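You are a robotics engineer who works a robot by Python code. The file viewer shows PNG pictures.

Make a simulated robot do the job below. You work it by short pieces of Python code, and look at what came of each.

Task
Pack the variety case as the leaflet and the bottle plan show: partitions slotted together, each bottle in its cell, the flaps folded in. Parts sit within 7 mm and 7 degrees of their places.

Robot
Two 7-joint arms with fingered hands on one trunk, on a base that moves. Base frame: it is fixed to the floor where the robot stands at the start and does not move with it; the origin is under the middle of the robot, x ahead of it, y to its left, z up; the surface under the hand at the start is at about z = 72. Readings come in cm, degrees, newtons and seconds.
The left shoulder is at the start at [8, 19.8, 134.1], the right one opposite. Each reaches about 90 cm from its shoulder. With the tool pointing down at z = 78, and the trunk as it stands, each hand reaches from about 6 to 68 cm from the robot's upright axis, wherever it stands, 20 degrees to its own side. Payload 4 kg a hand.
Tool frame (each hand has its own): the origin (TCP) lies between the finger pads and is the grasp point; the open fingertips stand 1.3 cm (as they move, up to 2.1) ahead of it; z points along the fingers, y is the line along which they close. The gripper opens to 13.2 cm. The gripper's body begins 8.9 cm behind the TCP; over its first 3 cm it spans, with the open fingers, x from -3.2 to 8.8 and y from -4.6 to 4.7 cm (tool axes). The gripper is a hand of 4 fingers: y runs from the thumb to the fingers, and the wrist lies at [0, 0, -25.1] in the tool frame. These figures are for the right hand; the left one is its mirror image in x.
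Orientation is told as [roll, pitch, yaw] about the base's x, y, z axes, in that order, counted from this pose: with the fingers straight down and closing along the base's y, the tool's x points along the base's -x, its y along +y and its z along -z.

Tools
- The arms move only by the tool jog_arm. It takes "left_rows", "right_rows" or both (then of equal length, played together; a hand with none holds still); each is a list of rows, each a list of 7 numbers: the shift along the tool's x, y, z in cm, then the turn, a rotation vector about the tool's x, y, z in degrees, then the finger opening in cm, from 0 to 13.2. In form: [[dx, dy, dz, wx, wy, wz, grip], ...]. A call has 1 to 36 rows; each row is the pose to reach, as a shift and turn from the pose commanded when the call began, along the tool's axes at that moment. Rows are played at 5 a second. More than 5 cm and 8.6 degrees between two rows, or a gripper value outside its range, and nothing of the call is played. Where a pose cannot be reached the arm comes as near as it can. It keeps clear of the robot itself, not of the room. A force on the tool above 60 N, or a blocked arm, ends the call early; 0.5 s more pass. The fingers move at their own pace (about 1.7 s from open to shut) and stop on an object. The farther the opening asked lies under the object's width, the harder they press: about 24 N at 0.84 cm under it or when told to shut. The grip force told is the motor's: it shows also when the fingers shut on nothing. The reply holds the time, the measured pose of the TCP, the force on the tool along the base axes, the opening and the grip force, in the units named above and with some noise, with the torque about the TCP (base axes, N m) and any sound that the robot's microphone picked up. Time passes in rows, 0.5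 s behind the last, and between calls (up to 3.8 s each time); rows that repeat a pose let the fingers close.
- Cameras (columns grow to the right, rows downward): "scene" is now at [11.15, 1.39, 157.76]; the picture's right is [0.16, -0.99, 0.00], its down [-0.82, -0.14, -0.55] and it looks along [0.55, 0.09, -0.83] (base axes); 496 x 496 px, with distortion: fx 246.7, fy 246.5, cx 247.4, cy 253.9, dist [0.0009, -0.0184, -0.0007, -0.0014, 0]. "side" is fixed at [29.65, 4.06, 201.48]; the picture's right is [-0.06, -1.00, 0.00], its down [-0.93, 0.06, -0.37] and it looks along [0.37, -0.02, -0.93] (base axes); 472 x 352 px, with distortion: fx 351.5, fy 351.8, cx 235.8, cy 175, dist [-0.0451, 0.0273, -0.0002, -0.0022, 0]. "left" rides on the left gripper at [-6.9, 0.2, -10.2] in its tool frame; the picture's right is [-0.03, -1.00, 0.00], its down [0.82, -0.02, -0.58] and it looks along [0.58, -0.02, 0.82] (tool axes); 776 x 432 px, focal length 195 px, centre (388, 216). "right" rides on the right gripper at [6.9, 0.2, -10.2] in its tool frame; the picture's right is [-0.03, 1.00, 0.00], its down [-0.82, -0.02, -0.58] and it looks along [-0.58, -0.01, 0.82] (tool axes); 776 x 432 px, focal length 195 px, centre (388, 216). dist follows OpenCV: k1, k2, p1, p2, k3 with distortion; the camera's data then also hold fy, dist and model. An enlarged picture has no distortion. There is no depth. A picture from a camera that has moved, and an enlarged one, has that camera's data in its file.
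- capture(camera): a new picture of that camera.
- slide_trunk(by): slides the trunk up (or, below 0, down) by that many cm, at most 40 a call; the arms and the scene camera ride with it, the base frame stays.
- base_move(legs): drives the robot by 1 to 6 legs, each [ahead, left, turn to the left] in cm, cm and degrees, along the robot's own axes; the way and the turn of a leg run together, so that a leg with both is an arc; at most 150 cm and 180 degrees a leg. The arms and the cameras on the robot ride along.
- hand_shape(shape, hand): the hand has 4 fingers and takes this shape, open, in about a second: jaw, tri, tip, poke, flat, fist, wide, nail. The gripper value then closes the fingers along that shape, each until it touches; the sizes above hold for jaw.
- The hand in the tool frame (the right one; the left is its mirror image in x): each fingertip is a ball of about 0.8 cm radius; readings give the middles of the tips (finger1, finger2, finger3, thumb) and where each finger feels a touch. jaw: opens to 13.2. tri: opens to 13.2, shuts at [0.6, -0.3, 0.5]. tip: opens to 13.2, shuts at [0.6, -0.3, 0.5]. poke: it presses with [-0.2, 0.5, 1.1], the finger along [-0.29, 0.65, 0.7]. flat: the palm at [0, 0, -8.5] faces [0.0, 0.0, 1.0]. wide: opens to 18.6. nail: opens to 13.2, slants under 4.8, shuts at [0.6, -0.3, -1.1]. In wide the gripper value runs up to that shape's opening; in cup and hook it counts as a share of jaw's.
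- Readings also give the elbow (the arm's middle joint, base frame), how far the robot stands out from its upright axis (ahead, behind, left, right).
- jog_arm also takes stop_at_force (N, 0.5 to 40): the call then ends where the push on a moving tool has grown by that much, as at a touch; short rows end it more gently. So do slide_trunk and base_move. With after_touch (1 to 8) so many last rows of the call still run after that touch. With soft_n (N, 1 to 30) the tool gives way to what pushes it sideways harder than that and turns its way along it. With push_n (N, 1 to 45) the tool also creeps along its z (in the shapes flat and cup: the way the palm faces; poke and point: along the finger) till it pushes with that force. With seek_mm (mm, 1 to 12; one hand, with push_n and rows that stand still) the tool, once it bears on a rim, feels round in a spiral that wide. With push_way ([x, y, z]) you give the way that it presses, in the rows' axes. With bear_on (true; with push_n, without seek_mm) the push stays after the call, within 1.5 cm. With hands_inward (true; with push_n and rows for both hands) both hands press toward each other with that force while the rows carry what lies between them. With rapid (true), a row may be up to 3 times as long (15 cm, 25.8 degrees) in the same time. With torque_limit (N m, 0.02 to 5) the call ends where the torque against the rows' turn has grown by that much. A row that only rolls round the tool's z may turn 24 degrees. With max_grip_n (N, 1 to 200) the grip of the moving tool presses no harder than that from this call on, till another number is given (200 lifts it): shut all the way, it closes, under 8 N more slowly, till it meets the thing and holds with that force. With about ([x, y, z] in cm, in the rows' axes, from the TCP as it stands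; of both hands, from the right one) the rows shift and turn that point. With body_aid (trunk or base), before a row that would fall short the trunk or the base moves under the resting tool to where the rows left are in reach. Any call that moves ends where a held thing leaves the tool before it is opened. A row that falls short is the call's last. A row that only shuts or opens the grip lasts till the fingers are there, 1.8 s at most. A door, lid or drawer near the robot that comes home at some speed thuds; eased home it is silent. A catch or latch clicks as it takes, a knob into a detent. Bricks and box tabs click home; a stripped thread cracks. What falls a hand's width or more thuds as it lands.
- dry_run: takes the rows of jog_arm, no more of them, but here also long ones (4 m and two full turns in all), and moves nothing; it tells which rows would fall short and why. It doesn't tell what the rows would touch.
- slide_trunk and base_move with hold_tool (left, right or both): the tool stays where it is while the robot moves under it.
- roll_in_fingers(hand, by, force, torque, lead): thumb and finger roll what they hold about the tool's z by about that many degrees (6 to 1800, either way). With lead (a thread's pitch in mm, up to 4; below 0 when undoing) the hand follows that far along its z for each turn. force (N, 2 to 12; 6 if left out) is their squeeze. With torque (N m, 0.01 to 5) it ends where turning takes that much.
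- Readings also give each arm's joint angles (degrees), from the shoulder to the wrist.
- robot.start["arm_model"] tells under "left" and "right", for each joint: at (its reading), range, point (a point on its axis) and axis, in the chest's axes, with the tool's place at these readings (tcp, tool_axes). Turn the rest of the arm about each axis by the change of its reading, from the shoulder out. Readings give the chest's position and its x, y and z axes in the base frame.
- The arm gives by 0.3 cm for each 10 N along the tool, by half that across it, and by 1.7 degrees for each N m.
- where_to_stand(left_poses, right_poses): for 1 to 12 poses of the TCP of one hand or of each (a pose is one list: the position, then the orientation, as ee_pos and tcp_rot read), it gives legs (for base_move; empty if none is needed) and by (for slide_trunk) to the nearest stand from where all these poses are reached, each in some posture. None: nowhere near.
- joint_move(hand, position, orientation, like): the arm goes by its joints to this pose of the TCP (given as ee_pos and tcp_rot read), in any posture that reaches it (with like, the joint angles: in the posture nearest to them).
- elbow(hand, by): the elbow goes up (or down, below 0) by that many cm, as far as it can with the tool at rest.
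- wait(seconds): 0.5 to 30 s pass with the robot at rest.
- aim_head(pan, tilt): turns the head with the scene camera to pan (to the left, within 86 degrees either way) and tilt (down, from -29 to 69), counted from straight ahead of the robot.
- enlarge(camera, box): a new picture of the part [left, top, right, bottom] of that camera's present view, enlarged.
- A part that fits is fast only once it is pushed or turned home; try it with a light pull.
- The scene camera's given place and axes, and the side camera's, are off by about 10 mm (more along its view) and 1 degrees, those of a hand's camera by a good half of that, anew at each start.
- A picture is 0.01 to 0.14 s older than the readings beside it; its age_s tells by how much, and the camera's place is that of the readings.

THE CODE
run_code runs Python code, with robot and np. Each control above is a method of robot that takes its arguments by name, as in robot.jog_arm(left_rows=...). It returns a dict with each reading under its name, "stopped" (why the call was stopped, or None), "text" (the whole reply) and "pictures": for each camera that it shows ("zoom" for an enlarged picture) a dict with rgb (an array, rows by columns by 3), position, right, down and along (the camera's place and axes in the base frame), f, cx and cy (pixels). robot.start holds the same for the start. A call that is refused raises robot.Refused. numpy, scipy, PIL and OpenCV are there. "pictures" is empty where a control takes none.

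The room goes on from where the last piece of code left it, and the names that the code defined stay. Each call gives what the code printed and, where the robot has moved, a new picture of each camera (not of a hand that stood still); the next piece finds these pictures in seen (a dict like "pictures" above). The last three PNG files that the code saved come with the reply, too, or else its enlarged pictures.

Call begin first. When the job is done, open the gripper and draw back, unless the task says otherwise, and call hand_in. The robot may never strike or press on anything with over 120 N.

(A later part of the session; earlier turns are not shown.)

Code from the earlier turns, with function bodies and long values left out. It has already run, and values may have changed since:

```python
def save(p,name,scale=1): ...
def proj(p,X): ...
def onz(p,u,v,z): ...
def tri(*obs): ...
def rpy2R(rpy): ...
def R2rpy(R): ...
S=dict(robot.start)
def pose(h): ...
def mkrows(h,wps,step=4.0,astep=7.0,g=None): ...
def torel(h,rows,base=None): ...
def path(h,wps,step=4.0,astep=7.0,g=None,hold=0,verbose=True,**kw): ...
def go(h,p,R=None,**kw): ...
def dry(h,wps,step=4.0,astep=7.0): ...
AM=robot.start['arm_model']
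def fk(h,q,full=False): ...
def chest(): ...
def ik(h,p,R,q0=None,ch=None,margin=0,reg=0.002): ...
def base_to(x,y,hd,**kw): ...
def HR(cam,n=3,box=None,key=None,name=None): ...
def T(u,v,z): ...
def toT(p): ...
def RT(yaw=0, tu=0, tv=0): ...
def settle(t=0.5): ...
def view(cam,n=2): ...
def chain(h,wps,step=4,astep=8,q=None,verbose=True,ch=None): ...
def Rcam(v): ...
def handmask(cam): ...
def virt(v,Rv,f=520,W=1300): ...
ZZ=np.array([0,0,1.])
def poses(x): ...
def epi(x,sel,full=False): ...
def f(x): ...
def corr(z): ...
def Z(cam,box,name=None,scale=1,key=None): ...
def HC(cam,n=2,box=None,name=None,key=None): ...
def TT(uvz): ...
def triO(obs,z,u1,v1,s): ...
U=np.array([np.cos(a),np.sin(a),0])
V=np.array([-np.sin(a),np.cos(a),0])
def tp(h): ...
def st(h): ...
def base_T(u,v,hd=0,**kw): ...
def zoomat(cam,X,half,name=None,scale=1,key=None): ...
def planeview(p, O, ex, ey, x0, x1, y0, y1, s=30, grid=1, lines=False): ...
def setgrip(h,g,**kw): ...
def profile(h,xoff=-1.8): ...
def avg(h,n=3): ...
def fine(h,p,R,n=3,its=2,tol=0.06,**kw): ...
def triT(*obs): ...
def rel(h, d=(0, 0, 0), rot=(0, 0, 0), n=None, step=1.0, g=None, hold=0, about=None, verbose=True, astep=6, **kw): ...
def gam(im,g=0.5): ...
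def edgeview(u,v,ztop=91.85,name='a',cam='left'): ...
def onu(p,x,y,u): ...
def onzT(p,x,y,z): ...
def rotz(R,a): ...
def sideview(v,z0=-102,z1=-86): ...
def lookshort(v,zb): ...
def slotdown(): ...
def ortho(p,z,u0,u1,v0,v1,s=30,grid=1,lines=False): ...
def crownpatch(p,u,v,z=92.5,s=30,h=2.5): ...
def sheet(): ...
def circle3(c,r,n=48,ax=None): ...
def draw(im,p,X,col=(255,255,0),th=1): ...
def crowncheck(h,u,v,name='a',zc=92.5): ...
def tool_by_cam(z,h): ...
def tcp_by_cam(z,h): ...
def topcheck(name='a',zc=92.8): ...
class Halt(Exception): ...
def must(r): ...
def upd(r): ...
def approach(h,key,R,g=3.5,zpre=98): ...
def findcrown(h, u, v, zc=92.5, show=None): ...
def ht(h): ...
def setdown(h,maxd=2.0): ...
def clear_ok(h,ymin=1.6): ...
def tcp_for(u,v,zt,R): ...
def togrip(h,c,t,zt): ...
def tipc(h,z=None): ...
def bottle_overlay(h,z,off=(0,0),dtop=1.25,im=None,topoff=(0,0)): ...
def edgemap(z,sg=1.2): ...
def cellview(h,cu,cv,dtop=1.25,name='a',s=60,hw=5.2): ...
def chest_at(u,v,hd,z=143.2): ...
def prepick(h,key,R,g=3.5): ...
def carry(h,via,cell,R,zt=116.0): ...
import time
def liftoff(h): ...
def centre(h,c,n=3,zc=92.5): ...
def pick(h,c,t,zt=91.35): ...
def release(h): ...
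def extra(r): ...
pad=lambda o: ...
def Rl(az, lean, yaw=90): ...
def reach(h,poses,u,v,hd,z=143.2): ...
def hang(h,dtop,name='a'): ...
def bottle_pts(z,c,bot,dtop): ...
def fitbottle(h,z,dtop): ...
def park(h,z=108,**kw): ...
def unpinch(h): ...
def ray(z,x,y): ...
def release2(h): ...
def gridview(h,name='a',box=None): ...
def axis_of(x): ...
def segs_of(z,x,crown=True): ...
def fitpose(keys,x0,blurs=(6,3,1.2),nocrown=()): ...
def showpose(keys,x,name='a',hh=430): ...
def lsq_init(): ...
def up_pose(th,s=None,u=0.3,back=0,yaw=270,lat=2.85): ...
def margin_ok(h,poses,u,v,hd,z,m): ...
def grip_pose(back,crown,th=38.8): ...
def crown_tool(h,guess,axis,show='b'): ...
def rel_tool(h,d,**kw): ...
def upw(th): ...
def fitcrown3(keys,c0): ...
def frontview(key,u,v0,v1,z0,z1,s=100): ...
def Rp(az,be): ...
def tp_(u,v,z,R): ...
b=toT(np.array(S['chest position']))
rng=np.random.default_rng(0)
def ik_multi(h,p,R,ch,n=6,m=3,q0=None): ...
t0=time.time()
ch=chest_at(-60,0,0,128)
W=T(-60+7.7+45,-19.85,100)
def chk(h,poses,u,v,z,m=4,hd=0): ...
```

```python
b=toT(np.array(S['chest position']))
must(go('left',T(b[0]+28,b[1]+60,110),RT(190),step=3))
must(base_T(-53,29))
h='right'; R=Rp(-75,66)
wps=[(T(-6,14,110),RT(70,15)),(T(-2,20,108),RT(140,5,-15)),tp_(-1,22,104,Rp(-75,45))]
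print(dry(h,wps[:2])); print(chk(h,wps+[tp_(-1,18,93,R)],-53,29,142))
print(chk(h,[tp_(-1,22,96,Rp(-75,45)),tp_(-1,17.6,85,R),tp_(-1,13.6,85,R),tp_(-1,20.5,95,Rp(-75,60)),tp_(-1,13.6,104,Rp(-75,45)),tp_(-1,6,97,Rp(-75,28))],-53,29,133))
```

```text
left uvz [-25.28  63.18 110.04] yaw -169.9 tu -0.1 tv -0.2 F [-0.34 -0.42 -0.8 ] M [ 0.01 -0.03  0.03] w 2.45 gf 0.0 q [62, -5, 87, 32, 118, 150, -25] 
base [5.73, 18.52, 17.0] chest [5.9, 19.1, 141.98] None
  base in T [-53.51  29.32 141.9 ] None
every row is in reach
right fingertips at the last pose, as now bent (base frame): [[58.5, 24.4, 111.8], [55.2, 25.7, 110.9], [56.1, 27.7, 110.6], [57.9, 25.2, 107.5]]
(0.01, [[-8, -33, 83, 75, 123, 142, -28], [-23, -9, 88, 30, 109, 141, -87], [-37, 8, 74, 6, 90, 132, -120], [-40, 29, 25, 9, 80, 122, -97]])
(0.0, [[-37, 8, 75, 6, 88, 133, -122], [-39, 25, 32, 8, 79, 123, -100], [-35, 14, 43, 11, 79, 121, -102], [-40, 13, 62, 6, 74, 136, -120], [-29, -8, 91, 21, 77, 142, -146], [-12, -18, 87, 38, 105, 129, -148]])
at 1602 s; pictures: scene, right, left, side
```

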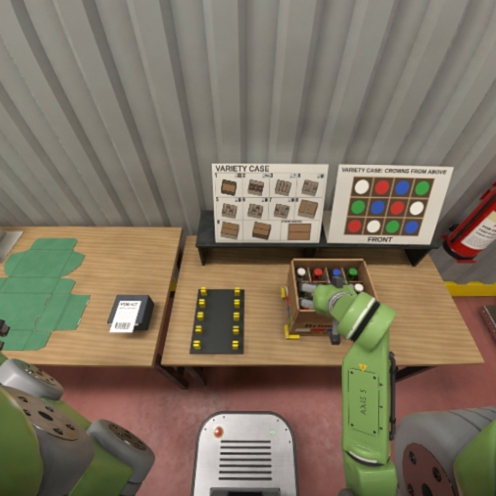

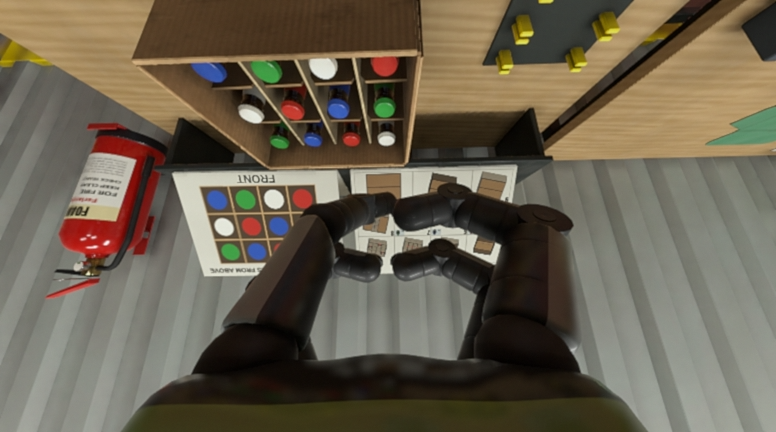

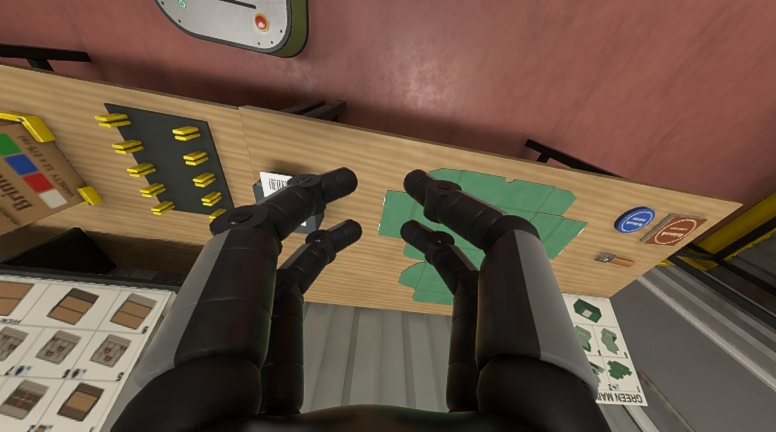

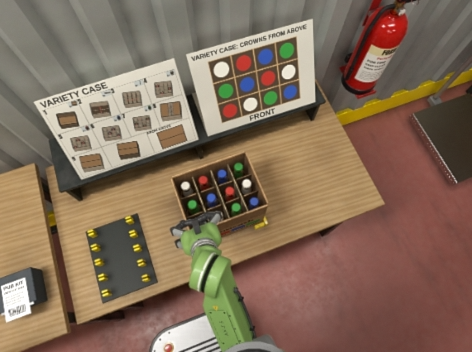

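```python
must(path(h,wps,step=3,astep=6))
r=upd(robot.slide_trunk(by=-9)); settle(); st(h)
must(path(h,[tp_(-1,16.6,85,R)],step=1.5,astep=5,hold=3,stop_at_force=3)); settle(1.0); ht(h)
z=Z(h,[230,100,540,290],key='h1'); a=zoomat('scene',T(-1,14,88),22,key='s1',scale=1.3)
im=gam(z['rgb'],0.6).copy(); draw(im,z,np.array([T(uu,13.05,86.4) for uu in np.linspace(-9.3,2,12)]),(255,0,255)); save(im,'a.png'); save(gam(a['rgb'],0.6),'b.png')
```

```text
right uvz [ -1.12  22.27 104.39] yaw -165.1 tu 10.4 tv -42.7 F [ 0.2  -0.38  0.  ] M [-0.01  0.01 -0.01] w 0.0 gf 0.0 q [-37, 7, 79, 4, 90, 132, -121] 
right uvz [-1.19 22.33 95.41] yaw -165.0 tu 10.5 tv -42.6 F [0.69 0.2  0.3 ] M [ 0.02 -0.02 -0.01] w 0.0 gf 0.1 q [-37, 7, 78, 4, 90, 132, -121] 
right uvz [-1.11 17.08 85.03] yaw -165.0 tu 13.6 tv -62.0 F [-0.42  0.66  0.4 ] M [-0.01 -0.02 -0.01] w 0.0 gf 0.1 q [-38, 15, 46, 9, 76, 127, -108] 
   tips [[1.79, 1.22, -3.3], [-1.84, 1.13, -3.29], [-1.85, -1.09, -3.26], [0.0, 0.04, 0.49]] touch None F [-0.17, -0.25, -0.24] w 0.0 gf 0.2
at 1619 s; pictures: scene, right, left, side, a.png, b.png
```

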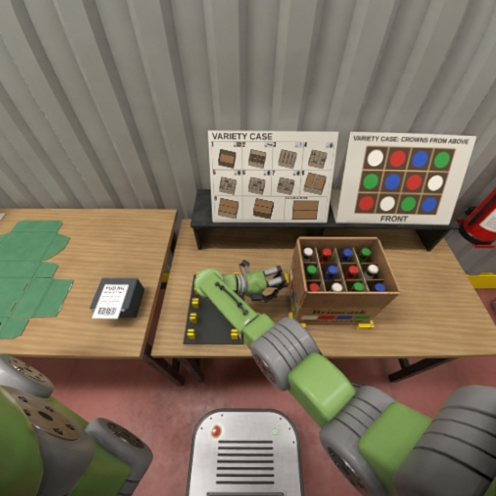

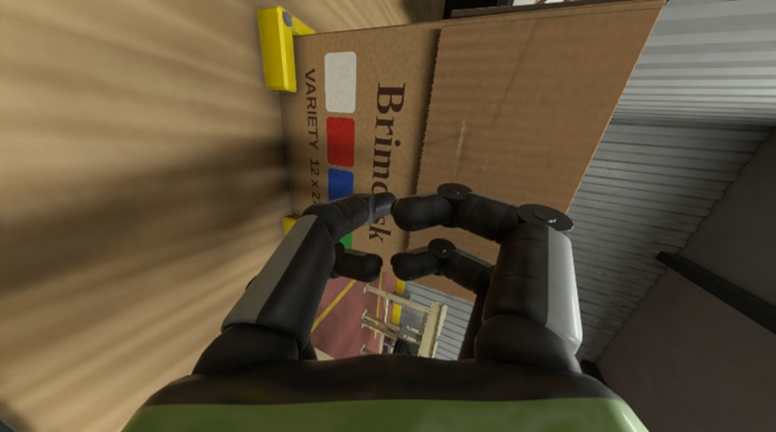

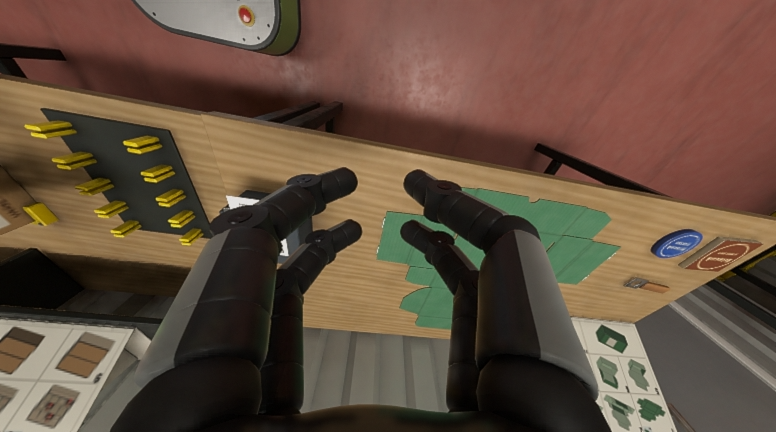

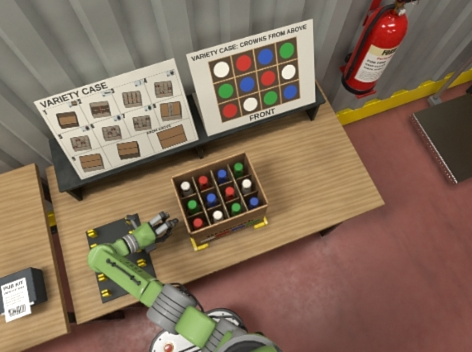

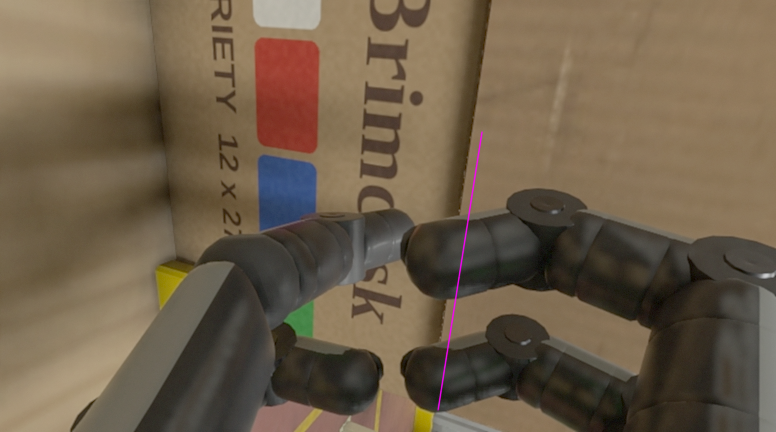

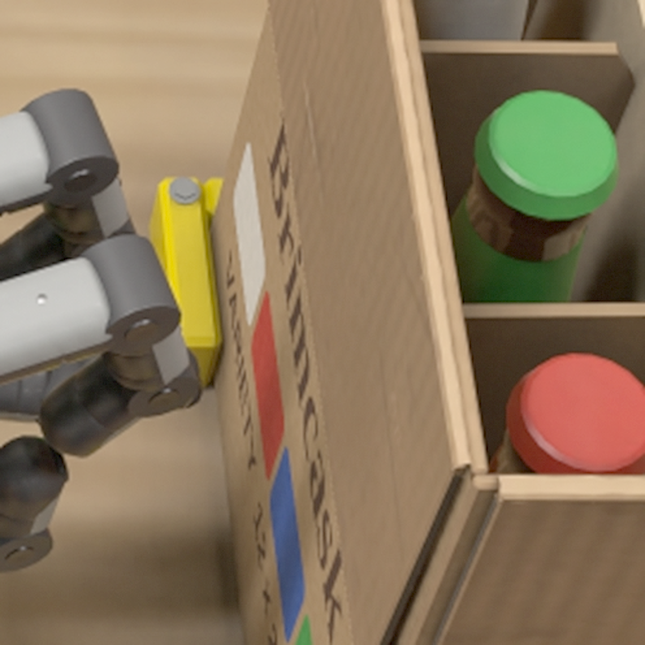

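```python
def FT(h):
    F=np.array(S.get(h+'_mean force',S.get(h+'_force'))); return np.array([F@U,F@V,F[2]]).round(1)
must(rel(h,(0,-2.2,-0.2),step=0.5,stop_at_force=1.5,verbose=False))
r=rel(h,(0,-1.8,0),step=0.08,stop_at_force=1.3,verbose=False); settle(0.6); print(toT(tipc(h)),FT(h)); ht(h)
for i in range(9):
    rel(h,(0,0,0.15),hold=3,verbose=False); print(i,toT(tipc(h)),FT(h),S[h+'_fingertips'][3],S.get(h+'_touch',S.get(h+'_touches')))
    if FT(h)[2]<-2.5: break
ht(h); z=Z(h,[320,150,460,250],key='h1'); save(gam(z['rgb'],0.6),'a.png')
```

```text
>> right joints allow a turn about the tool's z of: [300.0, -60.0] | stopped in row 10 (right hand): the force on the tool changed by as much as was asked; the commanded pose now lies on the row's line, as far along as the tool got
[-0.96 13.86 84.82] [-0.5  0.4  0.2]
   tips [[1.79, 1.22, -3.3], [-1.84, 1.13, -3.29], [-1.85, -1.09, -3.26], [0.0, 0.04, 0.49]] touch [None, None, None, [0.17, 0.01, 1.62]] F [-0.61, 0.24, 0.19] w 0.0 gf 0.1
0 [-1.05 13.78 85.01] [ 0.1  0.8 -0. ] [0.0, -0.08, 0.49] [None, None, None, [0.13, -0.06, 1.58]]
1 [-0.91 13.86 85.13] [-0.8  2.8 -1. ] [0.0, -0.08, 0.6] [None, None, None, [-0.04, -0.13, 1.54]]
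2 [-0.88 13.91 85.26] [-0.1  3.  -1. ] [-0.02, -0.01, 0.53] [None, None, None, [0.18, 0.02, 1.57]]
3 [-0.94 13.88 85.49] [ 0.4  3.4 -1.5] [-0.02, -0.01, 0.53] [None, None, None, [0.07, -0.05, 1.7]]
4 [-1.02 13.78 85.51] [-0.2  2.6 -1.7] [0.05, 0.05, 0.52] [None, None, None, [0.11, 0.27, 1.28]]
5 [-0.94 13.98 85.57] [ 0.6  2.8 -2.3] [-0.02, -0.17, 0.54] [None, None, None, [0.09, 0.09, 1.37]]
6 [-0.92 13.87 85.86] [ 0.4  3.7 -2.7] [-0.04, -0.05, 0.61] [None, None, None, [0.06, 0.18, 1.49]]
   tips [[1.79, 1.22, -3.3], [-1.84, 1.13, -3.29], [-1.85, -1.09, -3.26], [-0.04, -0.05, 0.61]] touch [None, None, None, [0.06, 0.18, 1.49]] F [-0.7, 3.61, -2.67] w 0.0 gf 0.0
at 1631 s; pictures: scene, right, side, a.png
```

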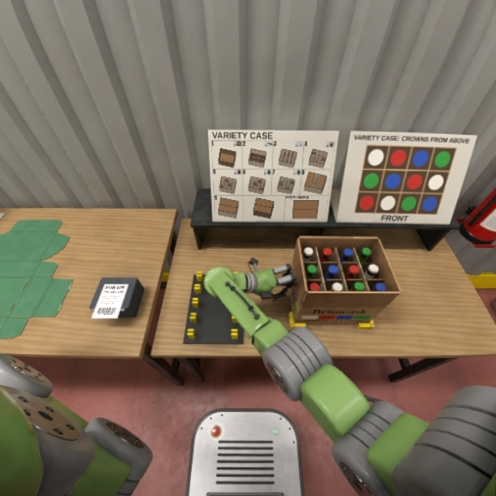

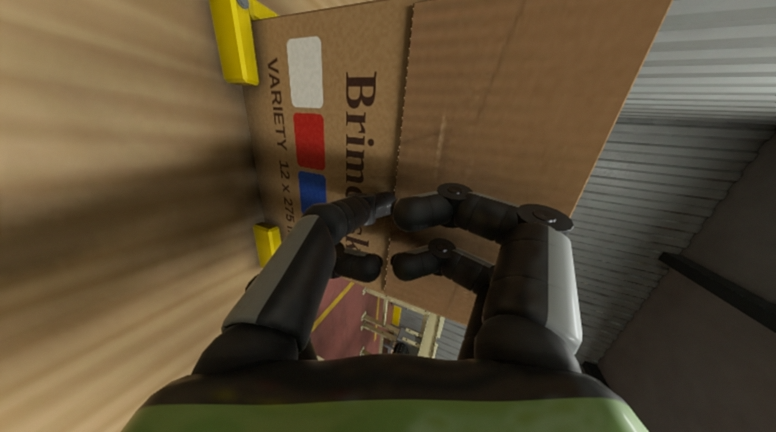

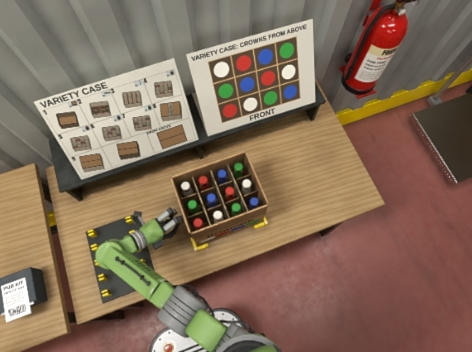

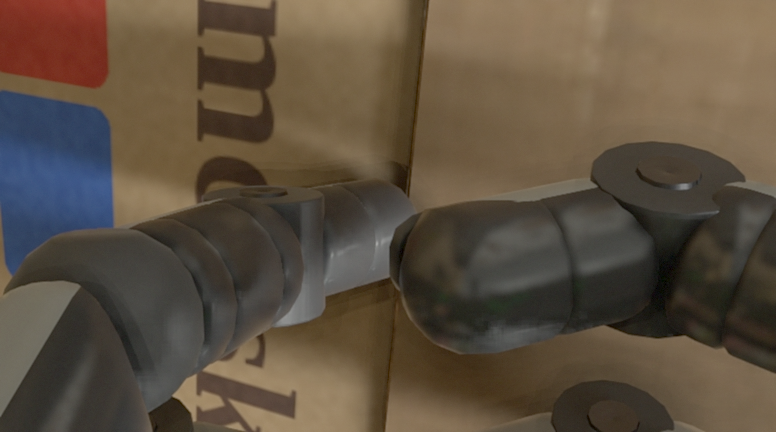

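```python
must(rel(h,(0,2.0,-0.6),step=0.5,hold=1)); 
for az in (-75,-85):
  for z_ in (133,126,120):
    print(az,z_,chk(h,[tp_(-1,15.8,85.3,Rp(az,66)),tp_(-1,15.8,85.3,Rp(az,92)),tp_(-1,13.8,86.2,Rp(az,92)),tp_(-1,21,92,Rp(az,80)),tp_(-1,13.6,104,Rp(az,45)),tp_(-1,6,97,Rp(az,28))],-53.5,29.3,z_))
```

```text
right uvz [-1.12 16.28 85.45] yaw -165.1 tu 13.7 tv -62.1 F [-0.54 -0.04 -0.8 ] M [-0.    0.02  0.  ] w 0.0 gf 0.0 q [-37, 12, 48, 12, 75, 127, -109] 
-75 133 (7.06, [[-37, 20, 39, 6, 80, 121, -100], [-40, 45, -12, 19, 54, 135, -100], [-38, 45, -12, 19, 53, 135, -100], [-43, 40, 7, 19, 54, 145, -118], [-28, -3, 70, 46, 63, 156, -165], [-11, -7, 60, 63, 92, 145, -165]])
-75 126 (0.02, [[-37, 9, 60, 6, 73, 129, -114], [-39, 43, 2, 12, 45, 144, -112], [-37, 27, 20, 17, 42, 144, -119], [-43, 24, 39, 15, 43, 153, -136], [-28, -2, 91, 25, 61, 158, -168], [-11, -11, 85, 44, 89, 149, -168]])
-75 120 (4.93, [[-37, 4, 72, 6, 67, 136, -125], [-39, 21, 41, 6, 37, 149, -127], [-37, 13, 48, 8, 38, 146, -128], [-43, 19, 58, 6, 37, 157, -145], [-28, 11, 91, 14, 59, 158, -168], [-12, -6, 91, 35, 86, 150, -168]])
-85 133 (11.65, [[-35, 43, 11, 6, 82, 126, -95], [-38, 48, -12, 19, 54, 143, -106], [-36, 48, -12, 19, 52, 143, -107], [-41, 57, -12, 19, 55, 151, -117], [-27, 4, 77, 26, 62, 160, -157], [-11, -6, 67, 50, 91, 147, -155]])
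-85 126 (29.17, [[-35, 24, 44, 6, 69, 140, -116], [-37, 52, -12, 19, 40, 156, -122], [-35, 52, -12, 19, 39, 155, -122], [-41, 76, -22, 6, 55, 152, -114], [-26, 97, -22, 6, 79, 148, -129], [-11, 95, -22, 6, 108, 126, -124]])
-85 120 (29.88, [[-35, 18, 58, 7, 59, 150, -131], [-37, 67, -19, 6, 39, 159, -120], [-35, 70, -22, 6, 39, 157, -118], [-40, 80, -22, 6, 46, 160, -126], [-25, 104, -22, 6, 67, 160, -144], [-10, 101, -22, 6, 101, 136, -134]])
at 1632 s; pictures: scene, right, side
```

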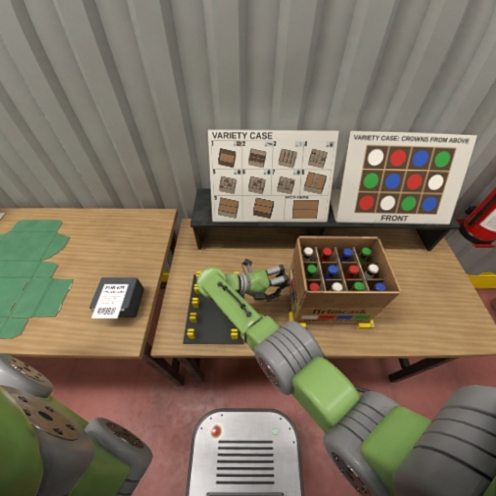

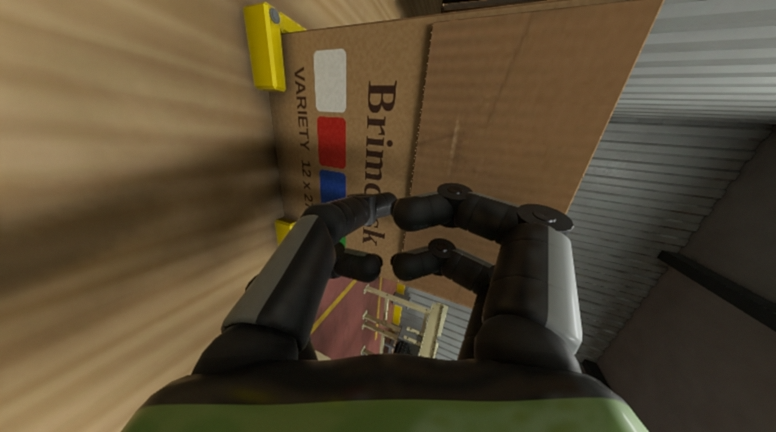

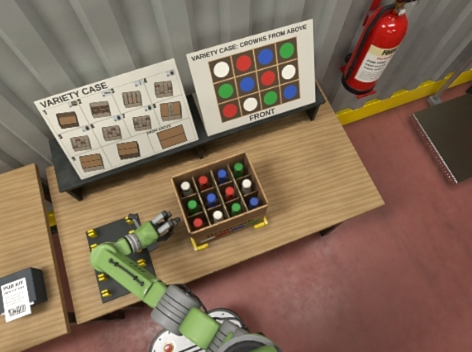

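```python
r=upd(robot.slide_trunk(by=-7,hold_tool='right')); print(r['stopped']); settle(); st(h)
R=Rp(-75,89)
must(path(h,[tp_(-1.5,15.8,85.3,R)],step=1.0,astep=2,hold=3,stop_at_force=2.5)); settle(1.0)
a=zoomat('scene',T(-5,30,84),45,key='s1',scale=1.4); save(gam(a['rgb'],0.7),'b.png')
c=zoomat('left',T(-6,35,82),110,key='l1'); save(gam(c['rgb'],0.7),'c.png')
```

```text
None
right uvz [-1.03 16.19 85.55] yaw -165.0 tu 13.8 tv -62.1 F [ 0.2  -0.38  0.3 ] M [-0.02  0.05  0.  ] w 0.0 gf 0.1 q [-37, 5, 57, 21, 66, 136, -125] 
right uvz [-1.72 16.31 85.22] yaw -165.0 tu 15.0 tv -75.0 F [-0.42  0.34  0.1 ] M [-0.01 -0.02  0.01] w 0.0 gf 0.0 q [-40, 21, 37, 9, 42, 147, -123]
at 1639 s; pictures: scene, right, left, side, b.png, c.png
```

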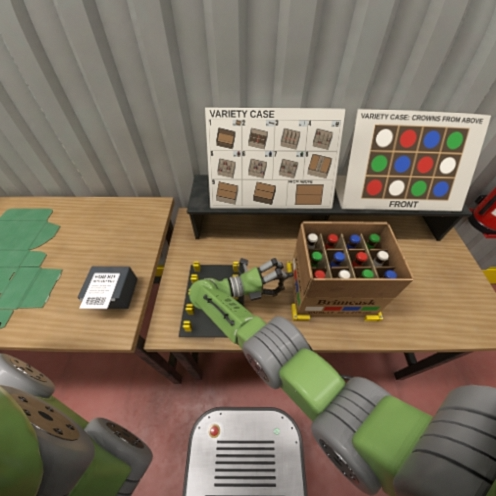

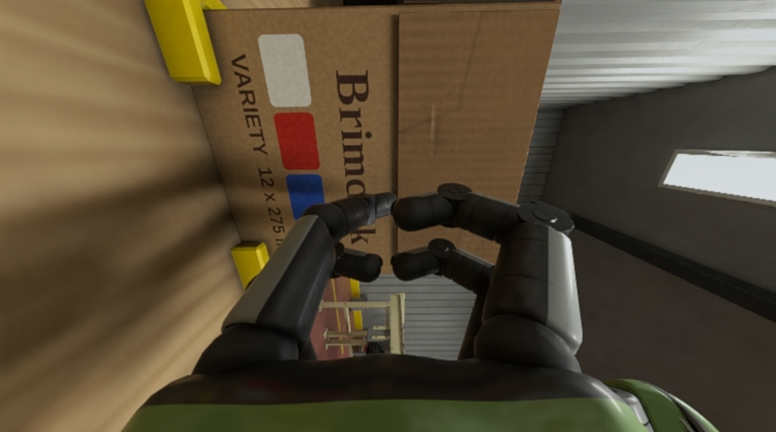

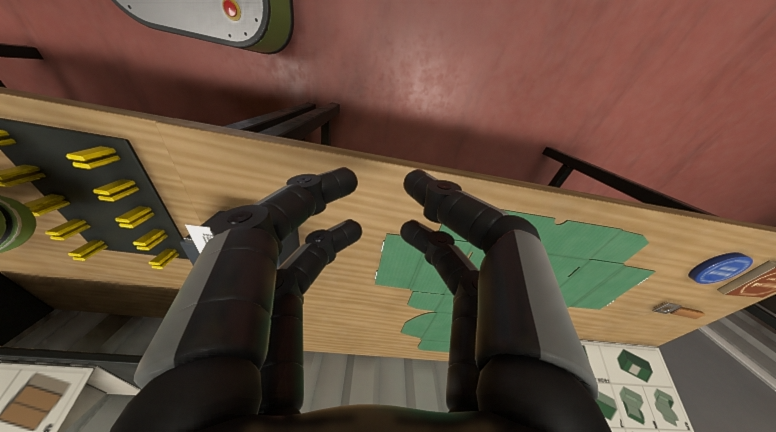

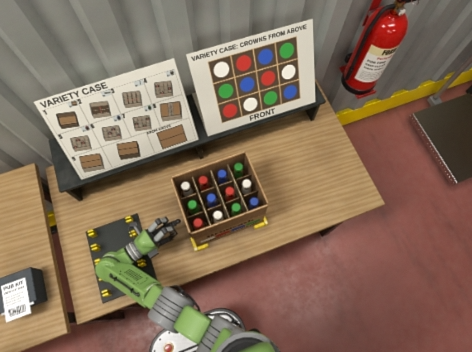

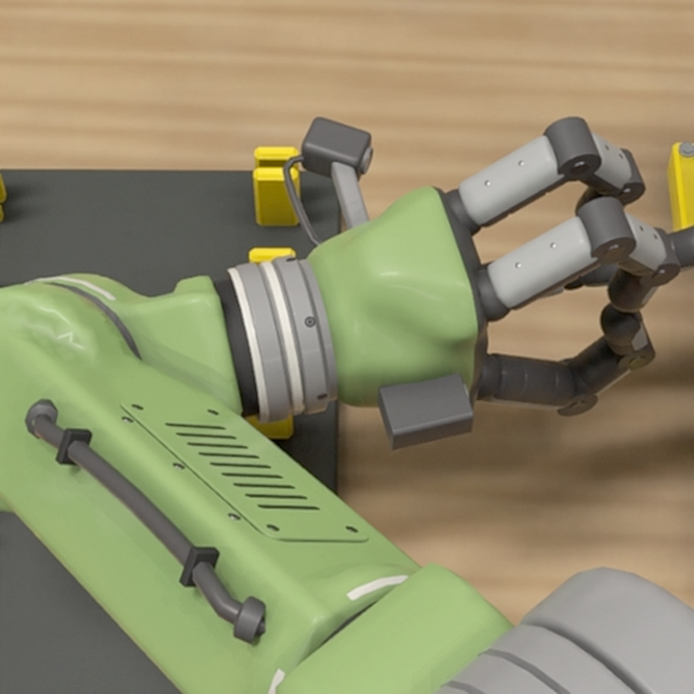

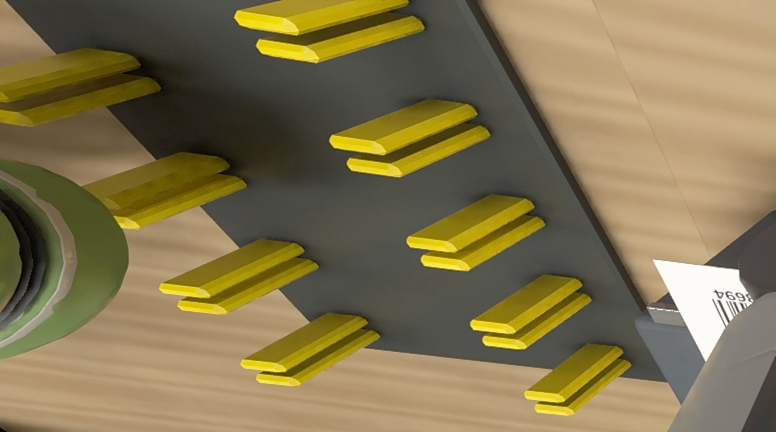

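```python
must(rel(h,(0,-1.2,0),step=0.4,stop_at_force=1.5,verbose=False))
r=rel(h,(0,-1.4,0),step=0.07,stop_at_force=1.3,verbose=False); settle(0.6); print(toT(tipc(h)),FT(h)); ht(h)
def feel_up(h,n=12,lim=-2.5,out=V):
    for i in range(n):
        f=FT(h); fo=f[0]*(out@U)+f[1]*(out@V); d=out*(0.04 if fo>2.2 else -0.04 if fo<0.4 else 0)
        rel(h,(d@U,d@V,0.14),hold=3,verbose=False); print(i,toT(tipc(h)),FT(h),S.get(h+'_touch',S.get(h+'_touches')))
        if FT(h)[2]<lim: return True
    return False
print(feel_up(h))
z=Z(h,[340,165,440,235],key='h1'); save(gam(z['rgb'],0.6),'a.png')
```

```text
>> right joints allow a turn about the tool's z of: [310.0, -50.0] | stopped in row 12 (right hand): the force on the tool changed by as much as was asked; the commanded pose now lies on the row's line, as far along as the tool got
[-1.55 13.9  85.23] [0.4 0.8 0.4]
   tips [[1.79, 1.22, -3.3], [-1.84, 1.13, -3.29], [-1.85, -1.09, -3.26], [0.05, 0.12, 0.59]] touch [None, None, None, [0.13, 0.15, 1.52]] F [0.16, 0.92, 0.35] w 0.0 gf 0.1
0 [-1.7  14.01 85.23] [ 0.2  1.8 -0.3] [None, None, None, [0.11, -0.09, 1.56]]
1 [-1.67 14.01 85.45] [-0.   0.7 -0.2] [None, None, None, [0.14, 0.0, 1.63]]
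2 [-1.6  13.94 85.71] [-0.1  0.  -0.1] [None, None, None, [0.06, -0.01, 1.65]]
3 [-1.6  13.94 85.74] [-0.2  2.1 -0.8] [None, None, None, [0.1, 0.07, 1.5]]
4 [-1.51 13.96 85.86] [-0.4  2.  -1.3] [None, None, None, [-0.22, 0.19, 1.19]]
5 [-1.57 14.   86.07] [-0.2  2.7 -2. ] [None, None, None, [-0.14, 0.05, 1.29]]
6 [-1.66 14.13 86.11] [-0.1  3.8 -2.5] [None, None, None, [-0.11, 0.02, 1.45]]
7 [-1.61 14.11 86.3 ] [ 0.4  3.5 -3.5] [None, None, None, [-0.12, -0.06, 1.42]]
True
at 1651 s; pictures: scene, right, side, a.png
```

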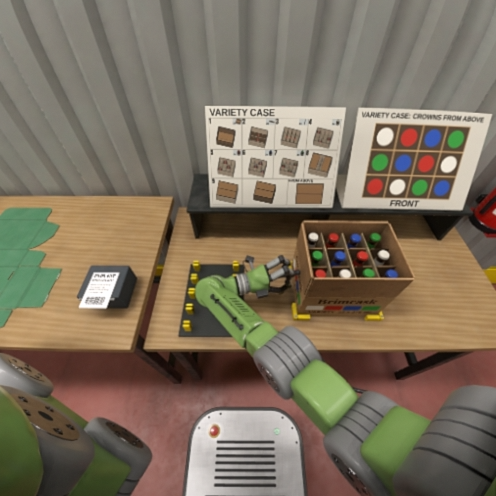

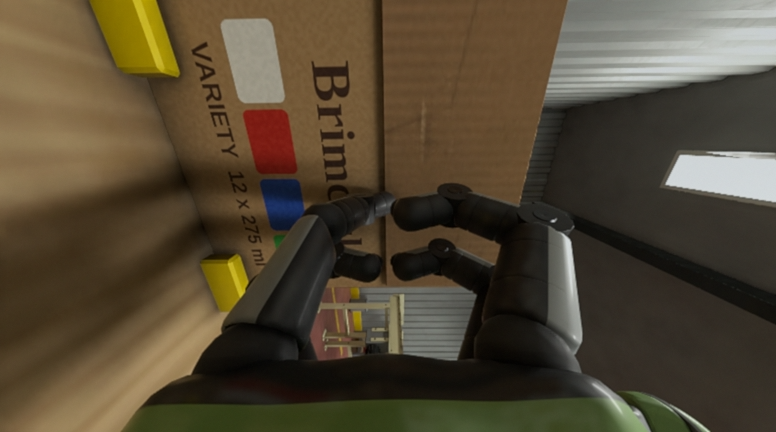

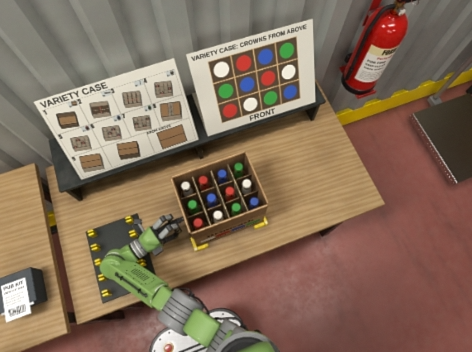

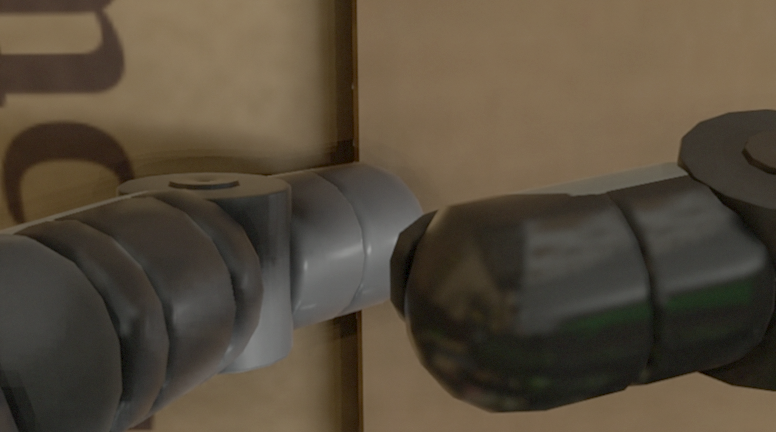

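```python
for i in range(8):
    rel(h,(0,0.12,0.03),hold=3,verbose=False); print(i,toT(tipc(h)),FT(h),S.get(h+'_touch',S.get(h+'_touches')))
z=Z(h,[300,0,500,240],key='h1'); save(gam(z['rgb'],0.6),'a.png')
a=zoomat('scene',T(-5,14,88),20,key='s1',scale=1.2); save(gam(a['rgb'],0.6),'b.png')
```

```text
0 [-1.6  14.1  86.33] [ 0.2  0.9 -4.3] [None, None, None, [-0.09, -0.15, 1.48]]
1 [-1.59 14.1  86.31] [-0.1  0.3 -6.5] [None, None, None, [-0.09, -0.07, 1.48]]
2 [-1.68 14.31 86.23] [ 0.4  0.1 -7.6] [None, None, None, [0.07, -0.12, 1.48]]
3 [-1.59 14.37 86.16] [ 1.1  0.  -9.6] [None, None, None, [-0.02, -0.08, 1.47]]
4 [-1.51 14.56 86.15] [  0.5   0.4 -10.7] [None, None, None, [-0.04, -0.05, 1.47]]
5 [-1.65 14.81 86.23] [  1.5   0.9 -11.4] [None, None, None, [-0.05, -0.11, 1.55]]
6 [-1.53 14.87 86.25] [  2.    1.  -12.9] [None, None, None, [0.11, -0.1, 1.62]]
7 [-1.56 14.95 86.29] [  1.    1.5 -13.6] [None, None, None, [0.04, -0.08, 1.51]]
at 1659 s; pictures: scene, right, side, a.png, b.png
```

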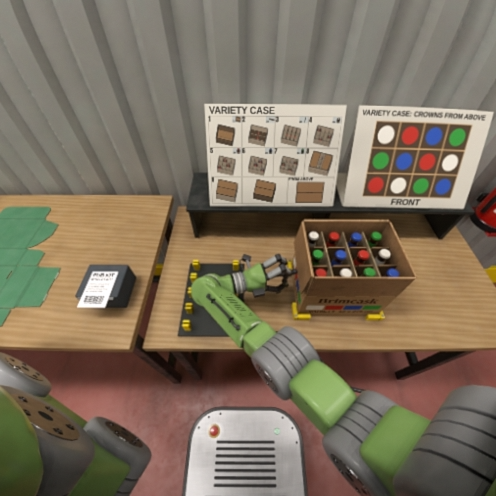

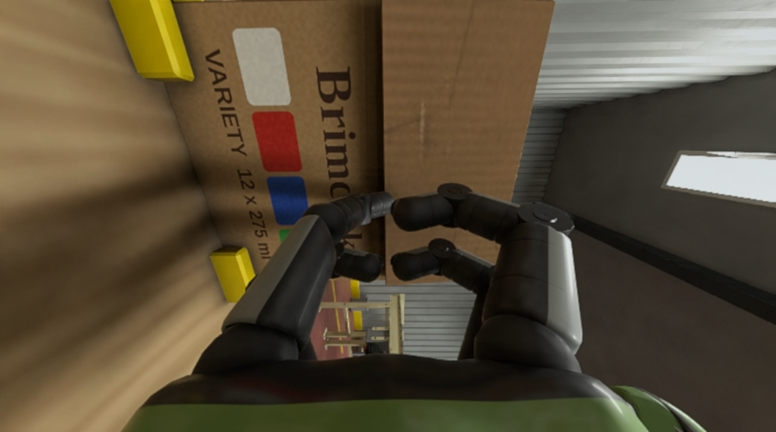

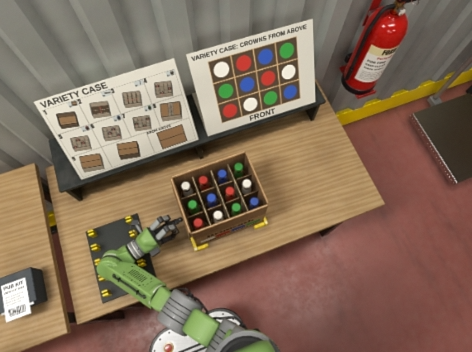

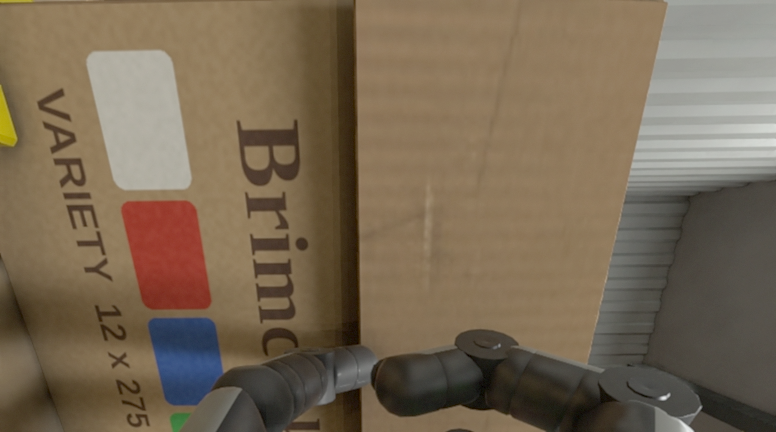

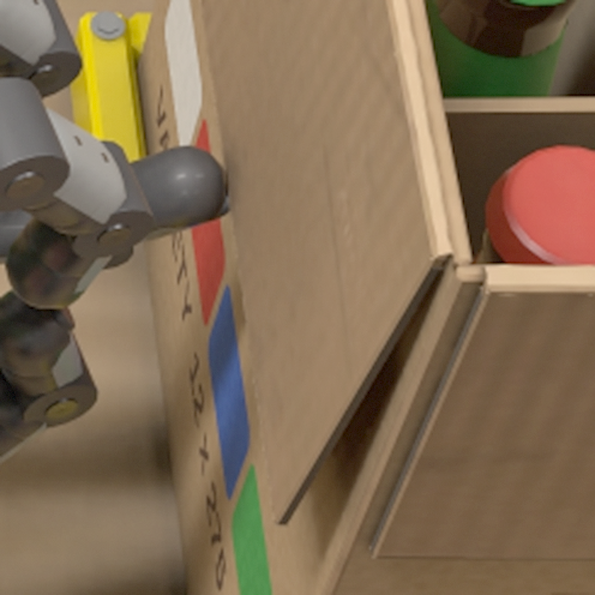

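```python
rel(h,(0,0,-0.2),hold=3,verbose=False); print(FT(h))
def follow(h,out,a0,a1,da=2.5,Ft=4.0,L=9.65,k=45.0):
    a=a0
    while a<a1-1e-6:
        f=FT(h); fo=f[0]*(out@U)+f[1]*(out@V); ar=np.radians(a); fr=fo*np.sin(ar)-f[2]*np.cos(ar)  # push on the thumb away from the hinge
        if fr<0.7: print('lost at',a,f); return a
        b=np.radians(a+da); dr=np.clip((fr-Ft)/k*0.7,-0.08,0.1)
        d=out*((L+dr)*np.sin(b)-L*np.sin(ar))+ZZ*(-(L+dr)*np.cos(b)+L*np.cos(ar))
        rel(h,(d@U,d@V,d[2]),n=2,hold=3,verbose=False); a+=da; print('%.1f'%a,toT(tipc(h)),FT(h))
    return a
a_=follow(h,V,5.5,30.5)
a=zoomat('scene',T(-3,16,88),24,key='s1',scale=1.2); save(gam(a['rgb'],0.6),'b.png')
```

```text
[  1.5   1.2 -13.8]
8.0 [-1.5  15.42 86.03] [  0.7   1.9 -12.2]
10.5 [-1.56 15.76 86.05] [ 1.1  2.1 -9.8]
13.0 [-1.62 16.24 86.17] [ 1.2  2.  -6.8]
15.5 [-1.62 16.77 86.36] [ 0.5  0.9 -2.4]
18.0 [-1.54 17.07 86.47] [-0.2  0.2 -0.1]
lost at 18.0 [-0.2  0.2 -0.1]
at 1666 s; pictures: scene, right, side, b.png
```

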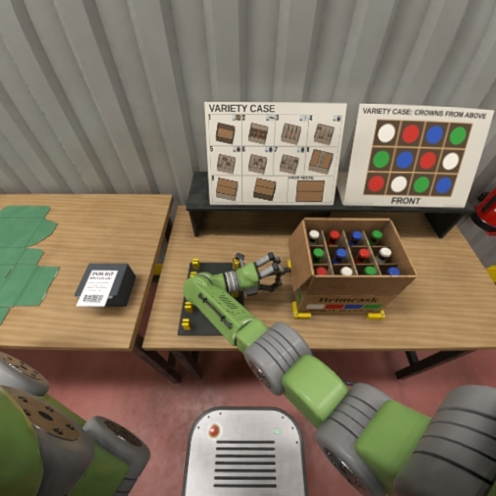

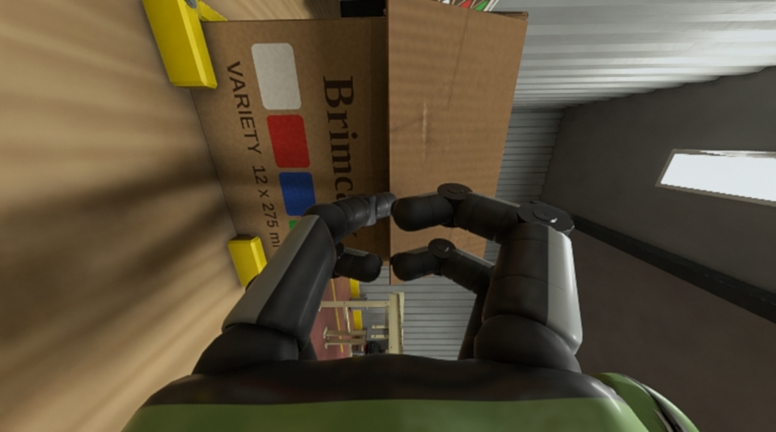

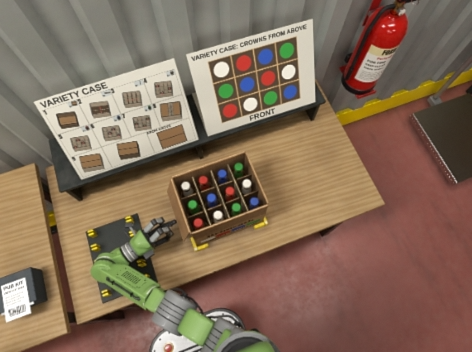

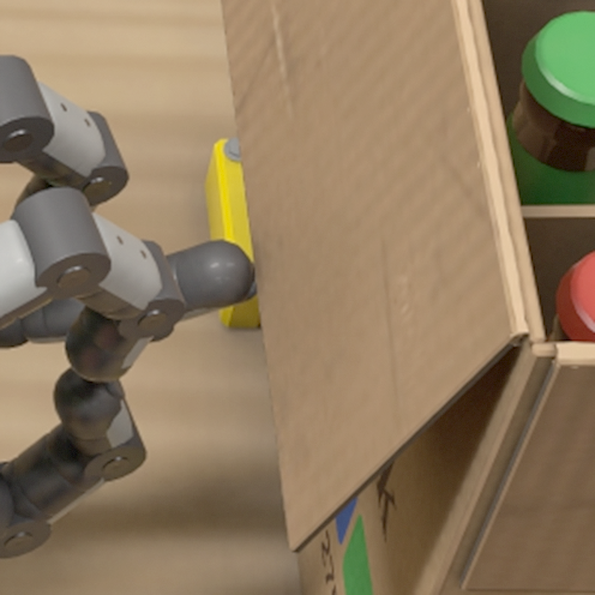

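```python
ht(h)
rel(h,(0,1.0,-1.2),step=0.3,hold=2,verbose=False); settle(3.0)
a=zoomat('scene',T(-3,16,88),24,key='s1',scale=1.2); save(gam(a['rgb'],0.6),'b.png')
```

```text
tips [[1.79, 1.22, -3.3], [-1.84, 1.13, -3.29], [-1.85, -1.09, -3.26], [-0.02, -0.04, 0.49]] touch None F [-0.3, 0.14, -0.12] w 0.0 gf 0.1
at 1671 s; pictures: scene, right, side, b.png
```

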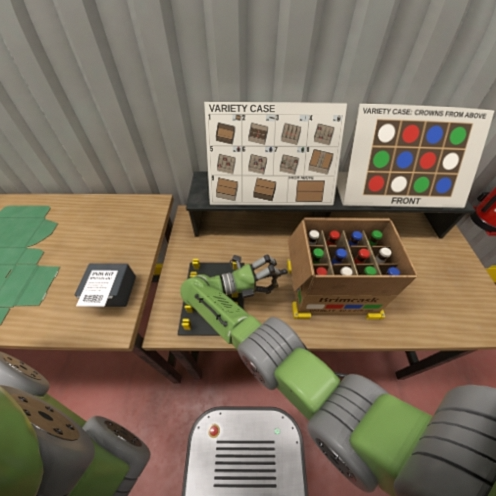

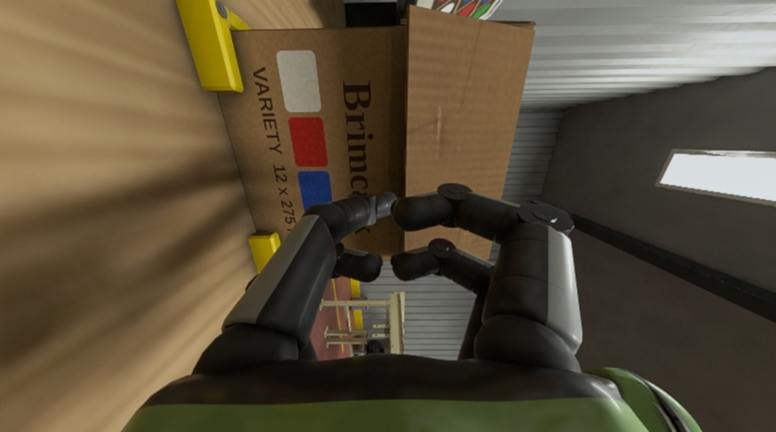

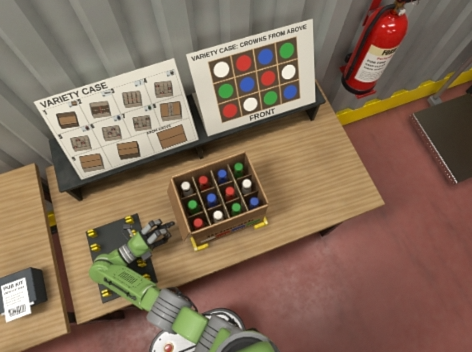

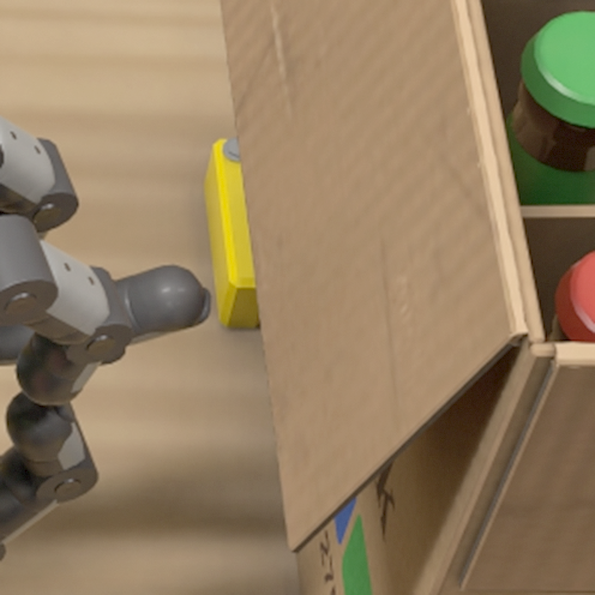

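```python
def arc_pt(H,out,al,r=8.4,off=1.0):
    a=np.radians(al); e=out*np.sin(a)-ZZ*np.cos(a); t=out*np.cos(a)+ZZ*np.sin(a); return H+r*e-off*t
def tipat(c,R): return (c-0.5*R[:,2],R)
H=T(-1.5,12.85,95.8); az=-75
beta=lambda al: np.interp(al,[18,60,90,135,180,225,270],[89,86,76,60,50,36,26])
must(path(h,[tp_(-1.5,14.5,85.2,R)],step=0.5,stop_at_force=2,verbose=False))
w=[tp_(-1.5,14.6,86.3,R)]+[tipat(arc_pt(H,V,al,r=np.interp(al,[25,45],[9.0,8.4])),Rp(az,beta(al))) for al in np.arange(25,181,10.33)]
d=dry(h,w); print(d)
w1=w[:9]
must(path(h,w1,step=0.6,astep=3,stop_at_force=3,hold=2)); settle(); ht(h)
a=zoomat('scene',T(-3,16,92),32,key='s1',scale=1.2); save(gam(a['rgb'],0.6),'b.png')
```

```text
right hand would fall short: row 17 (row 17: joint 3, 6, 7 at its end (1 is at the shoulder); short by 1.5 cm and 2.0 degrees; the last pose is in reach with the trunk moved by 5.0 cm; with body_aid the robot looks for a place from which the rows are in reach)
right fingertips at the last pose, as now bent (base frame): [[60.5, 22.4, 107.4], [57.4, 20.4, 107.4], [56.7, 21.6, 105.7], [60.1, 19.5, 104.1]]
right uvz [-1.61 21.68 95.94] yaw -165.0 tu 14.4 tv -67.6 F [-0.29  0.09 -0.5 ] M [-0.03 -0.   -0.02] w 0.0 gf 0.1 q [-43, 13, 66, 13, 35, 162, -156] 
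   tips [[1.79, 1.22, -3.3], [-1.84, 1.13, -3.29], [-1.85, -1.09, -3.26], [-0.02, -0.04, 0.49]] touch None F [-0.05, 0.04, -0.17] w 0.0 gf 0.0
at 1679 s; pictures: scene, right, side, b.png
```

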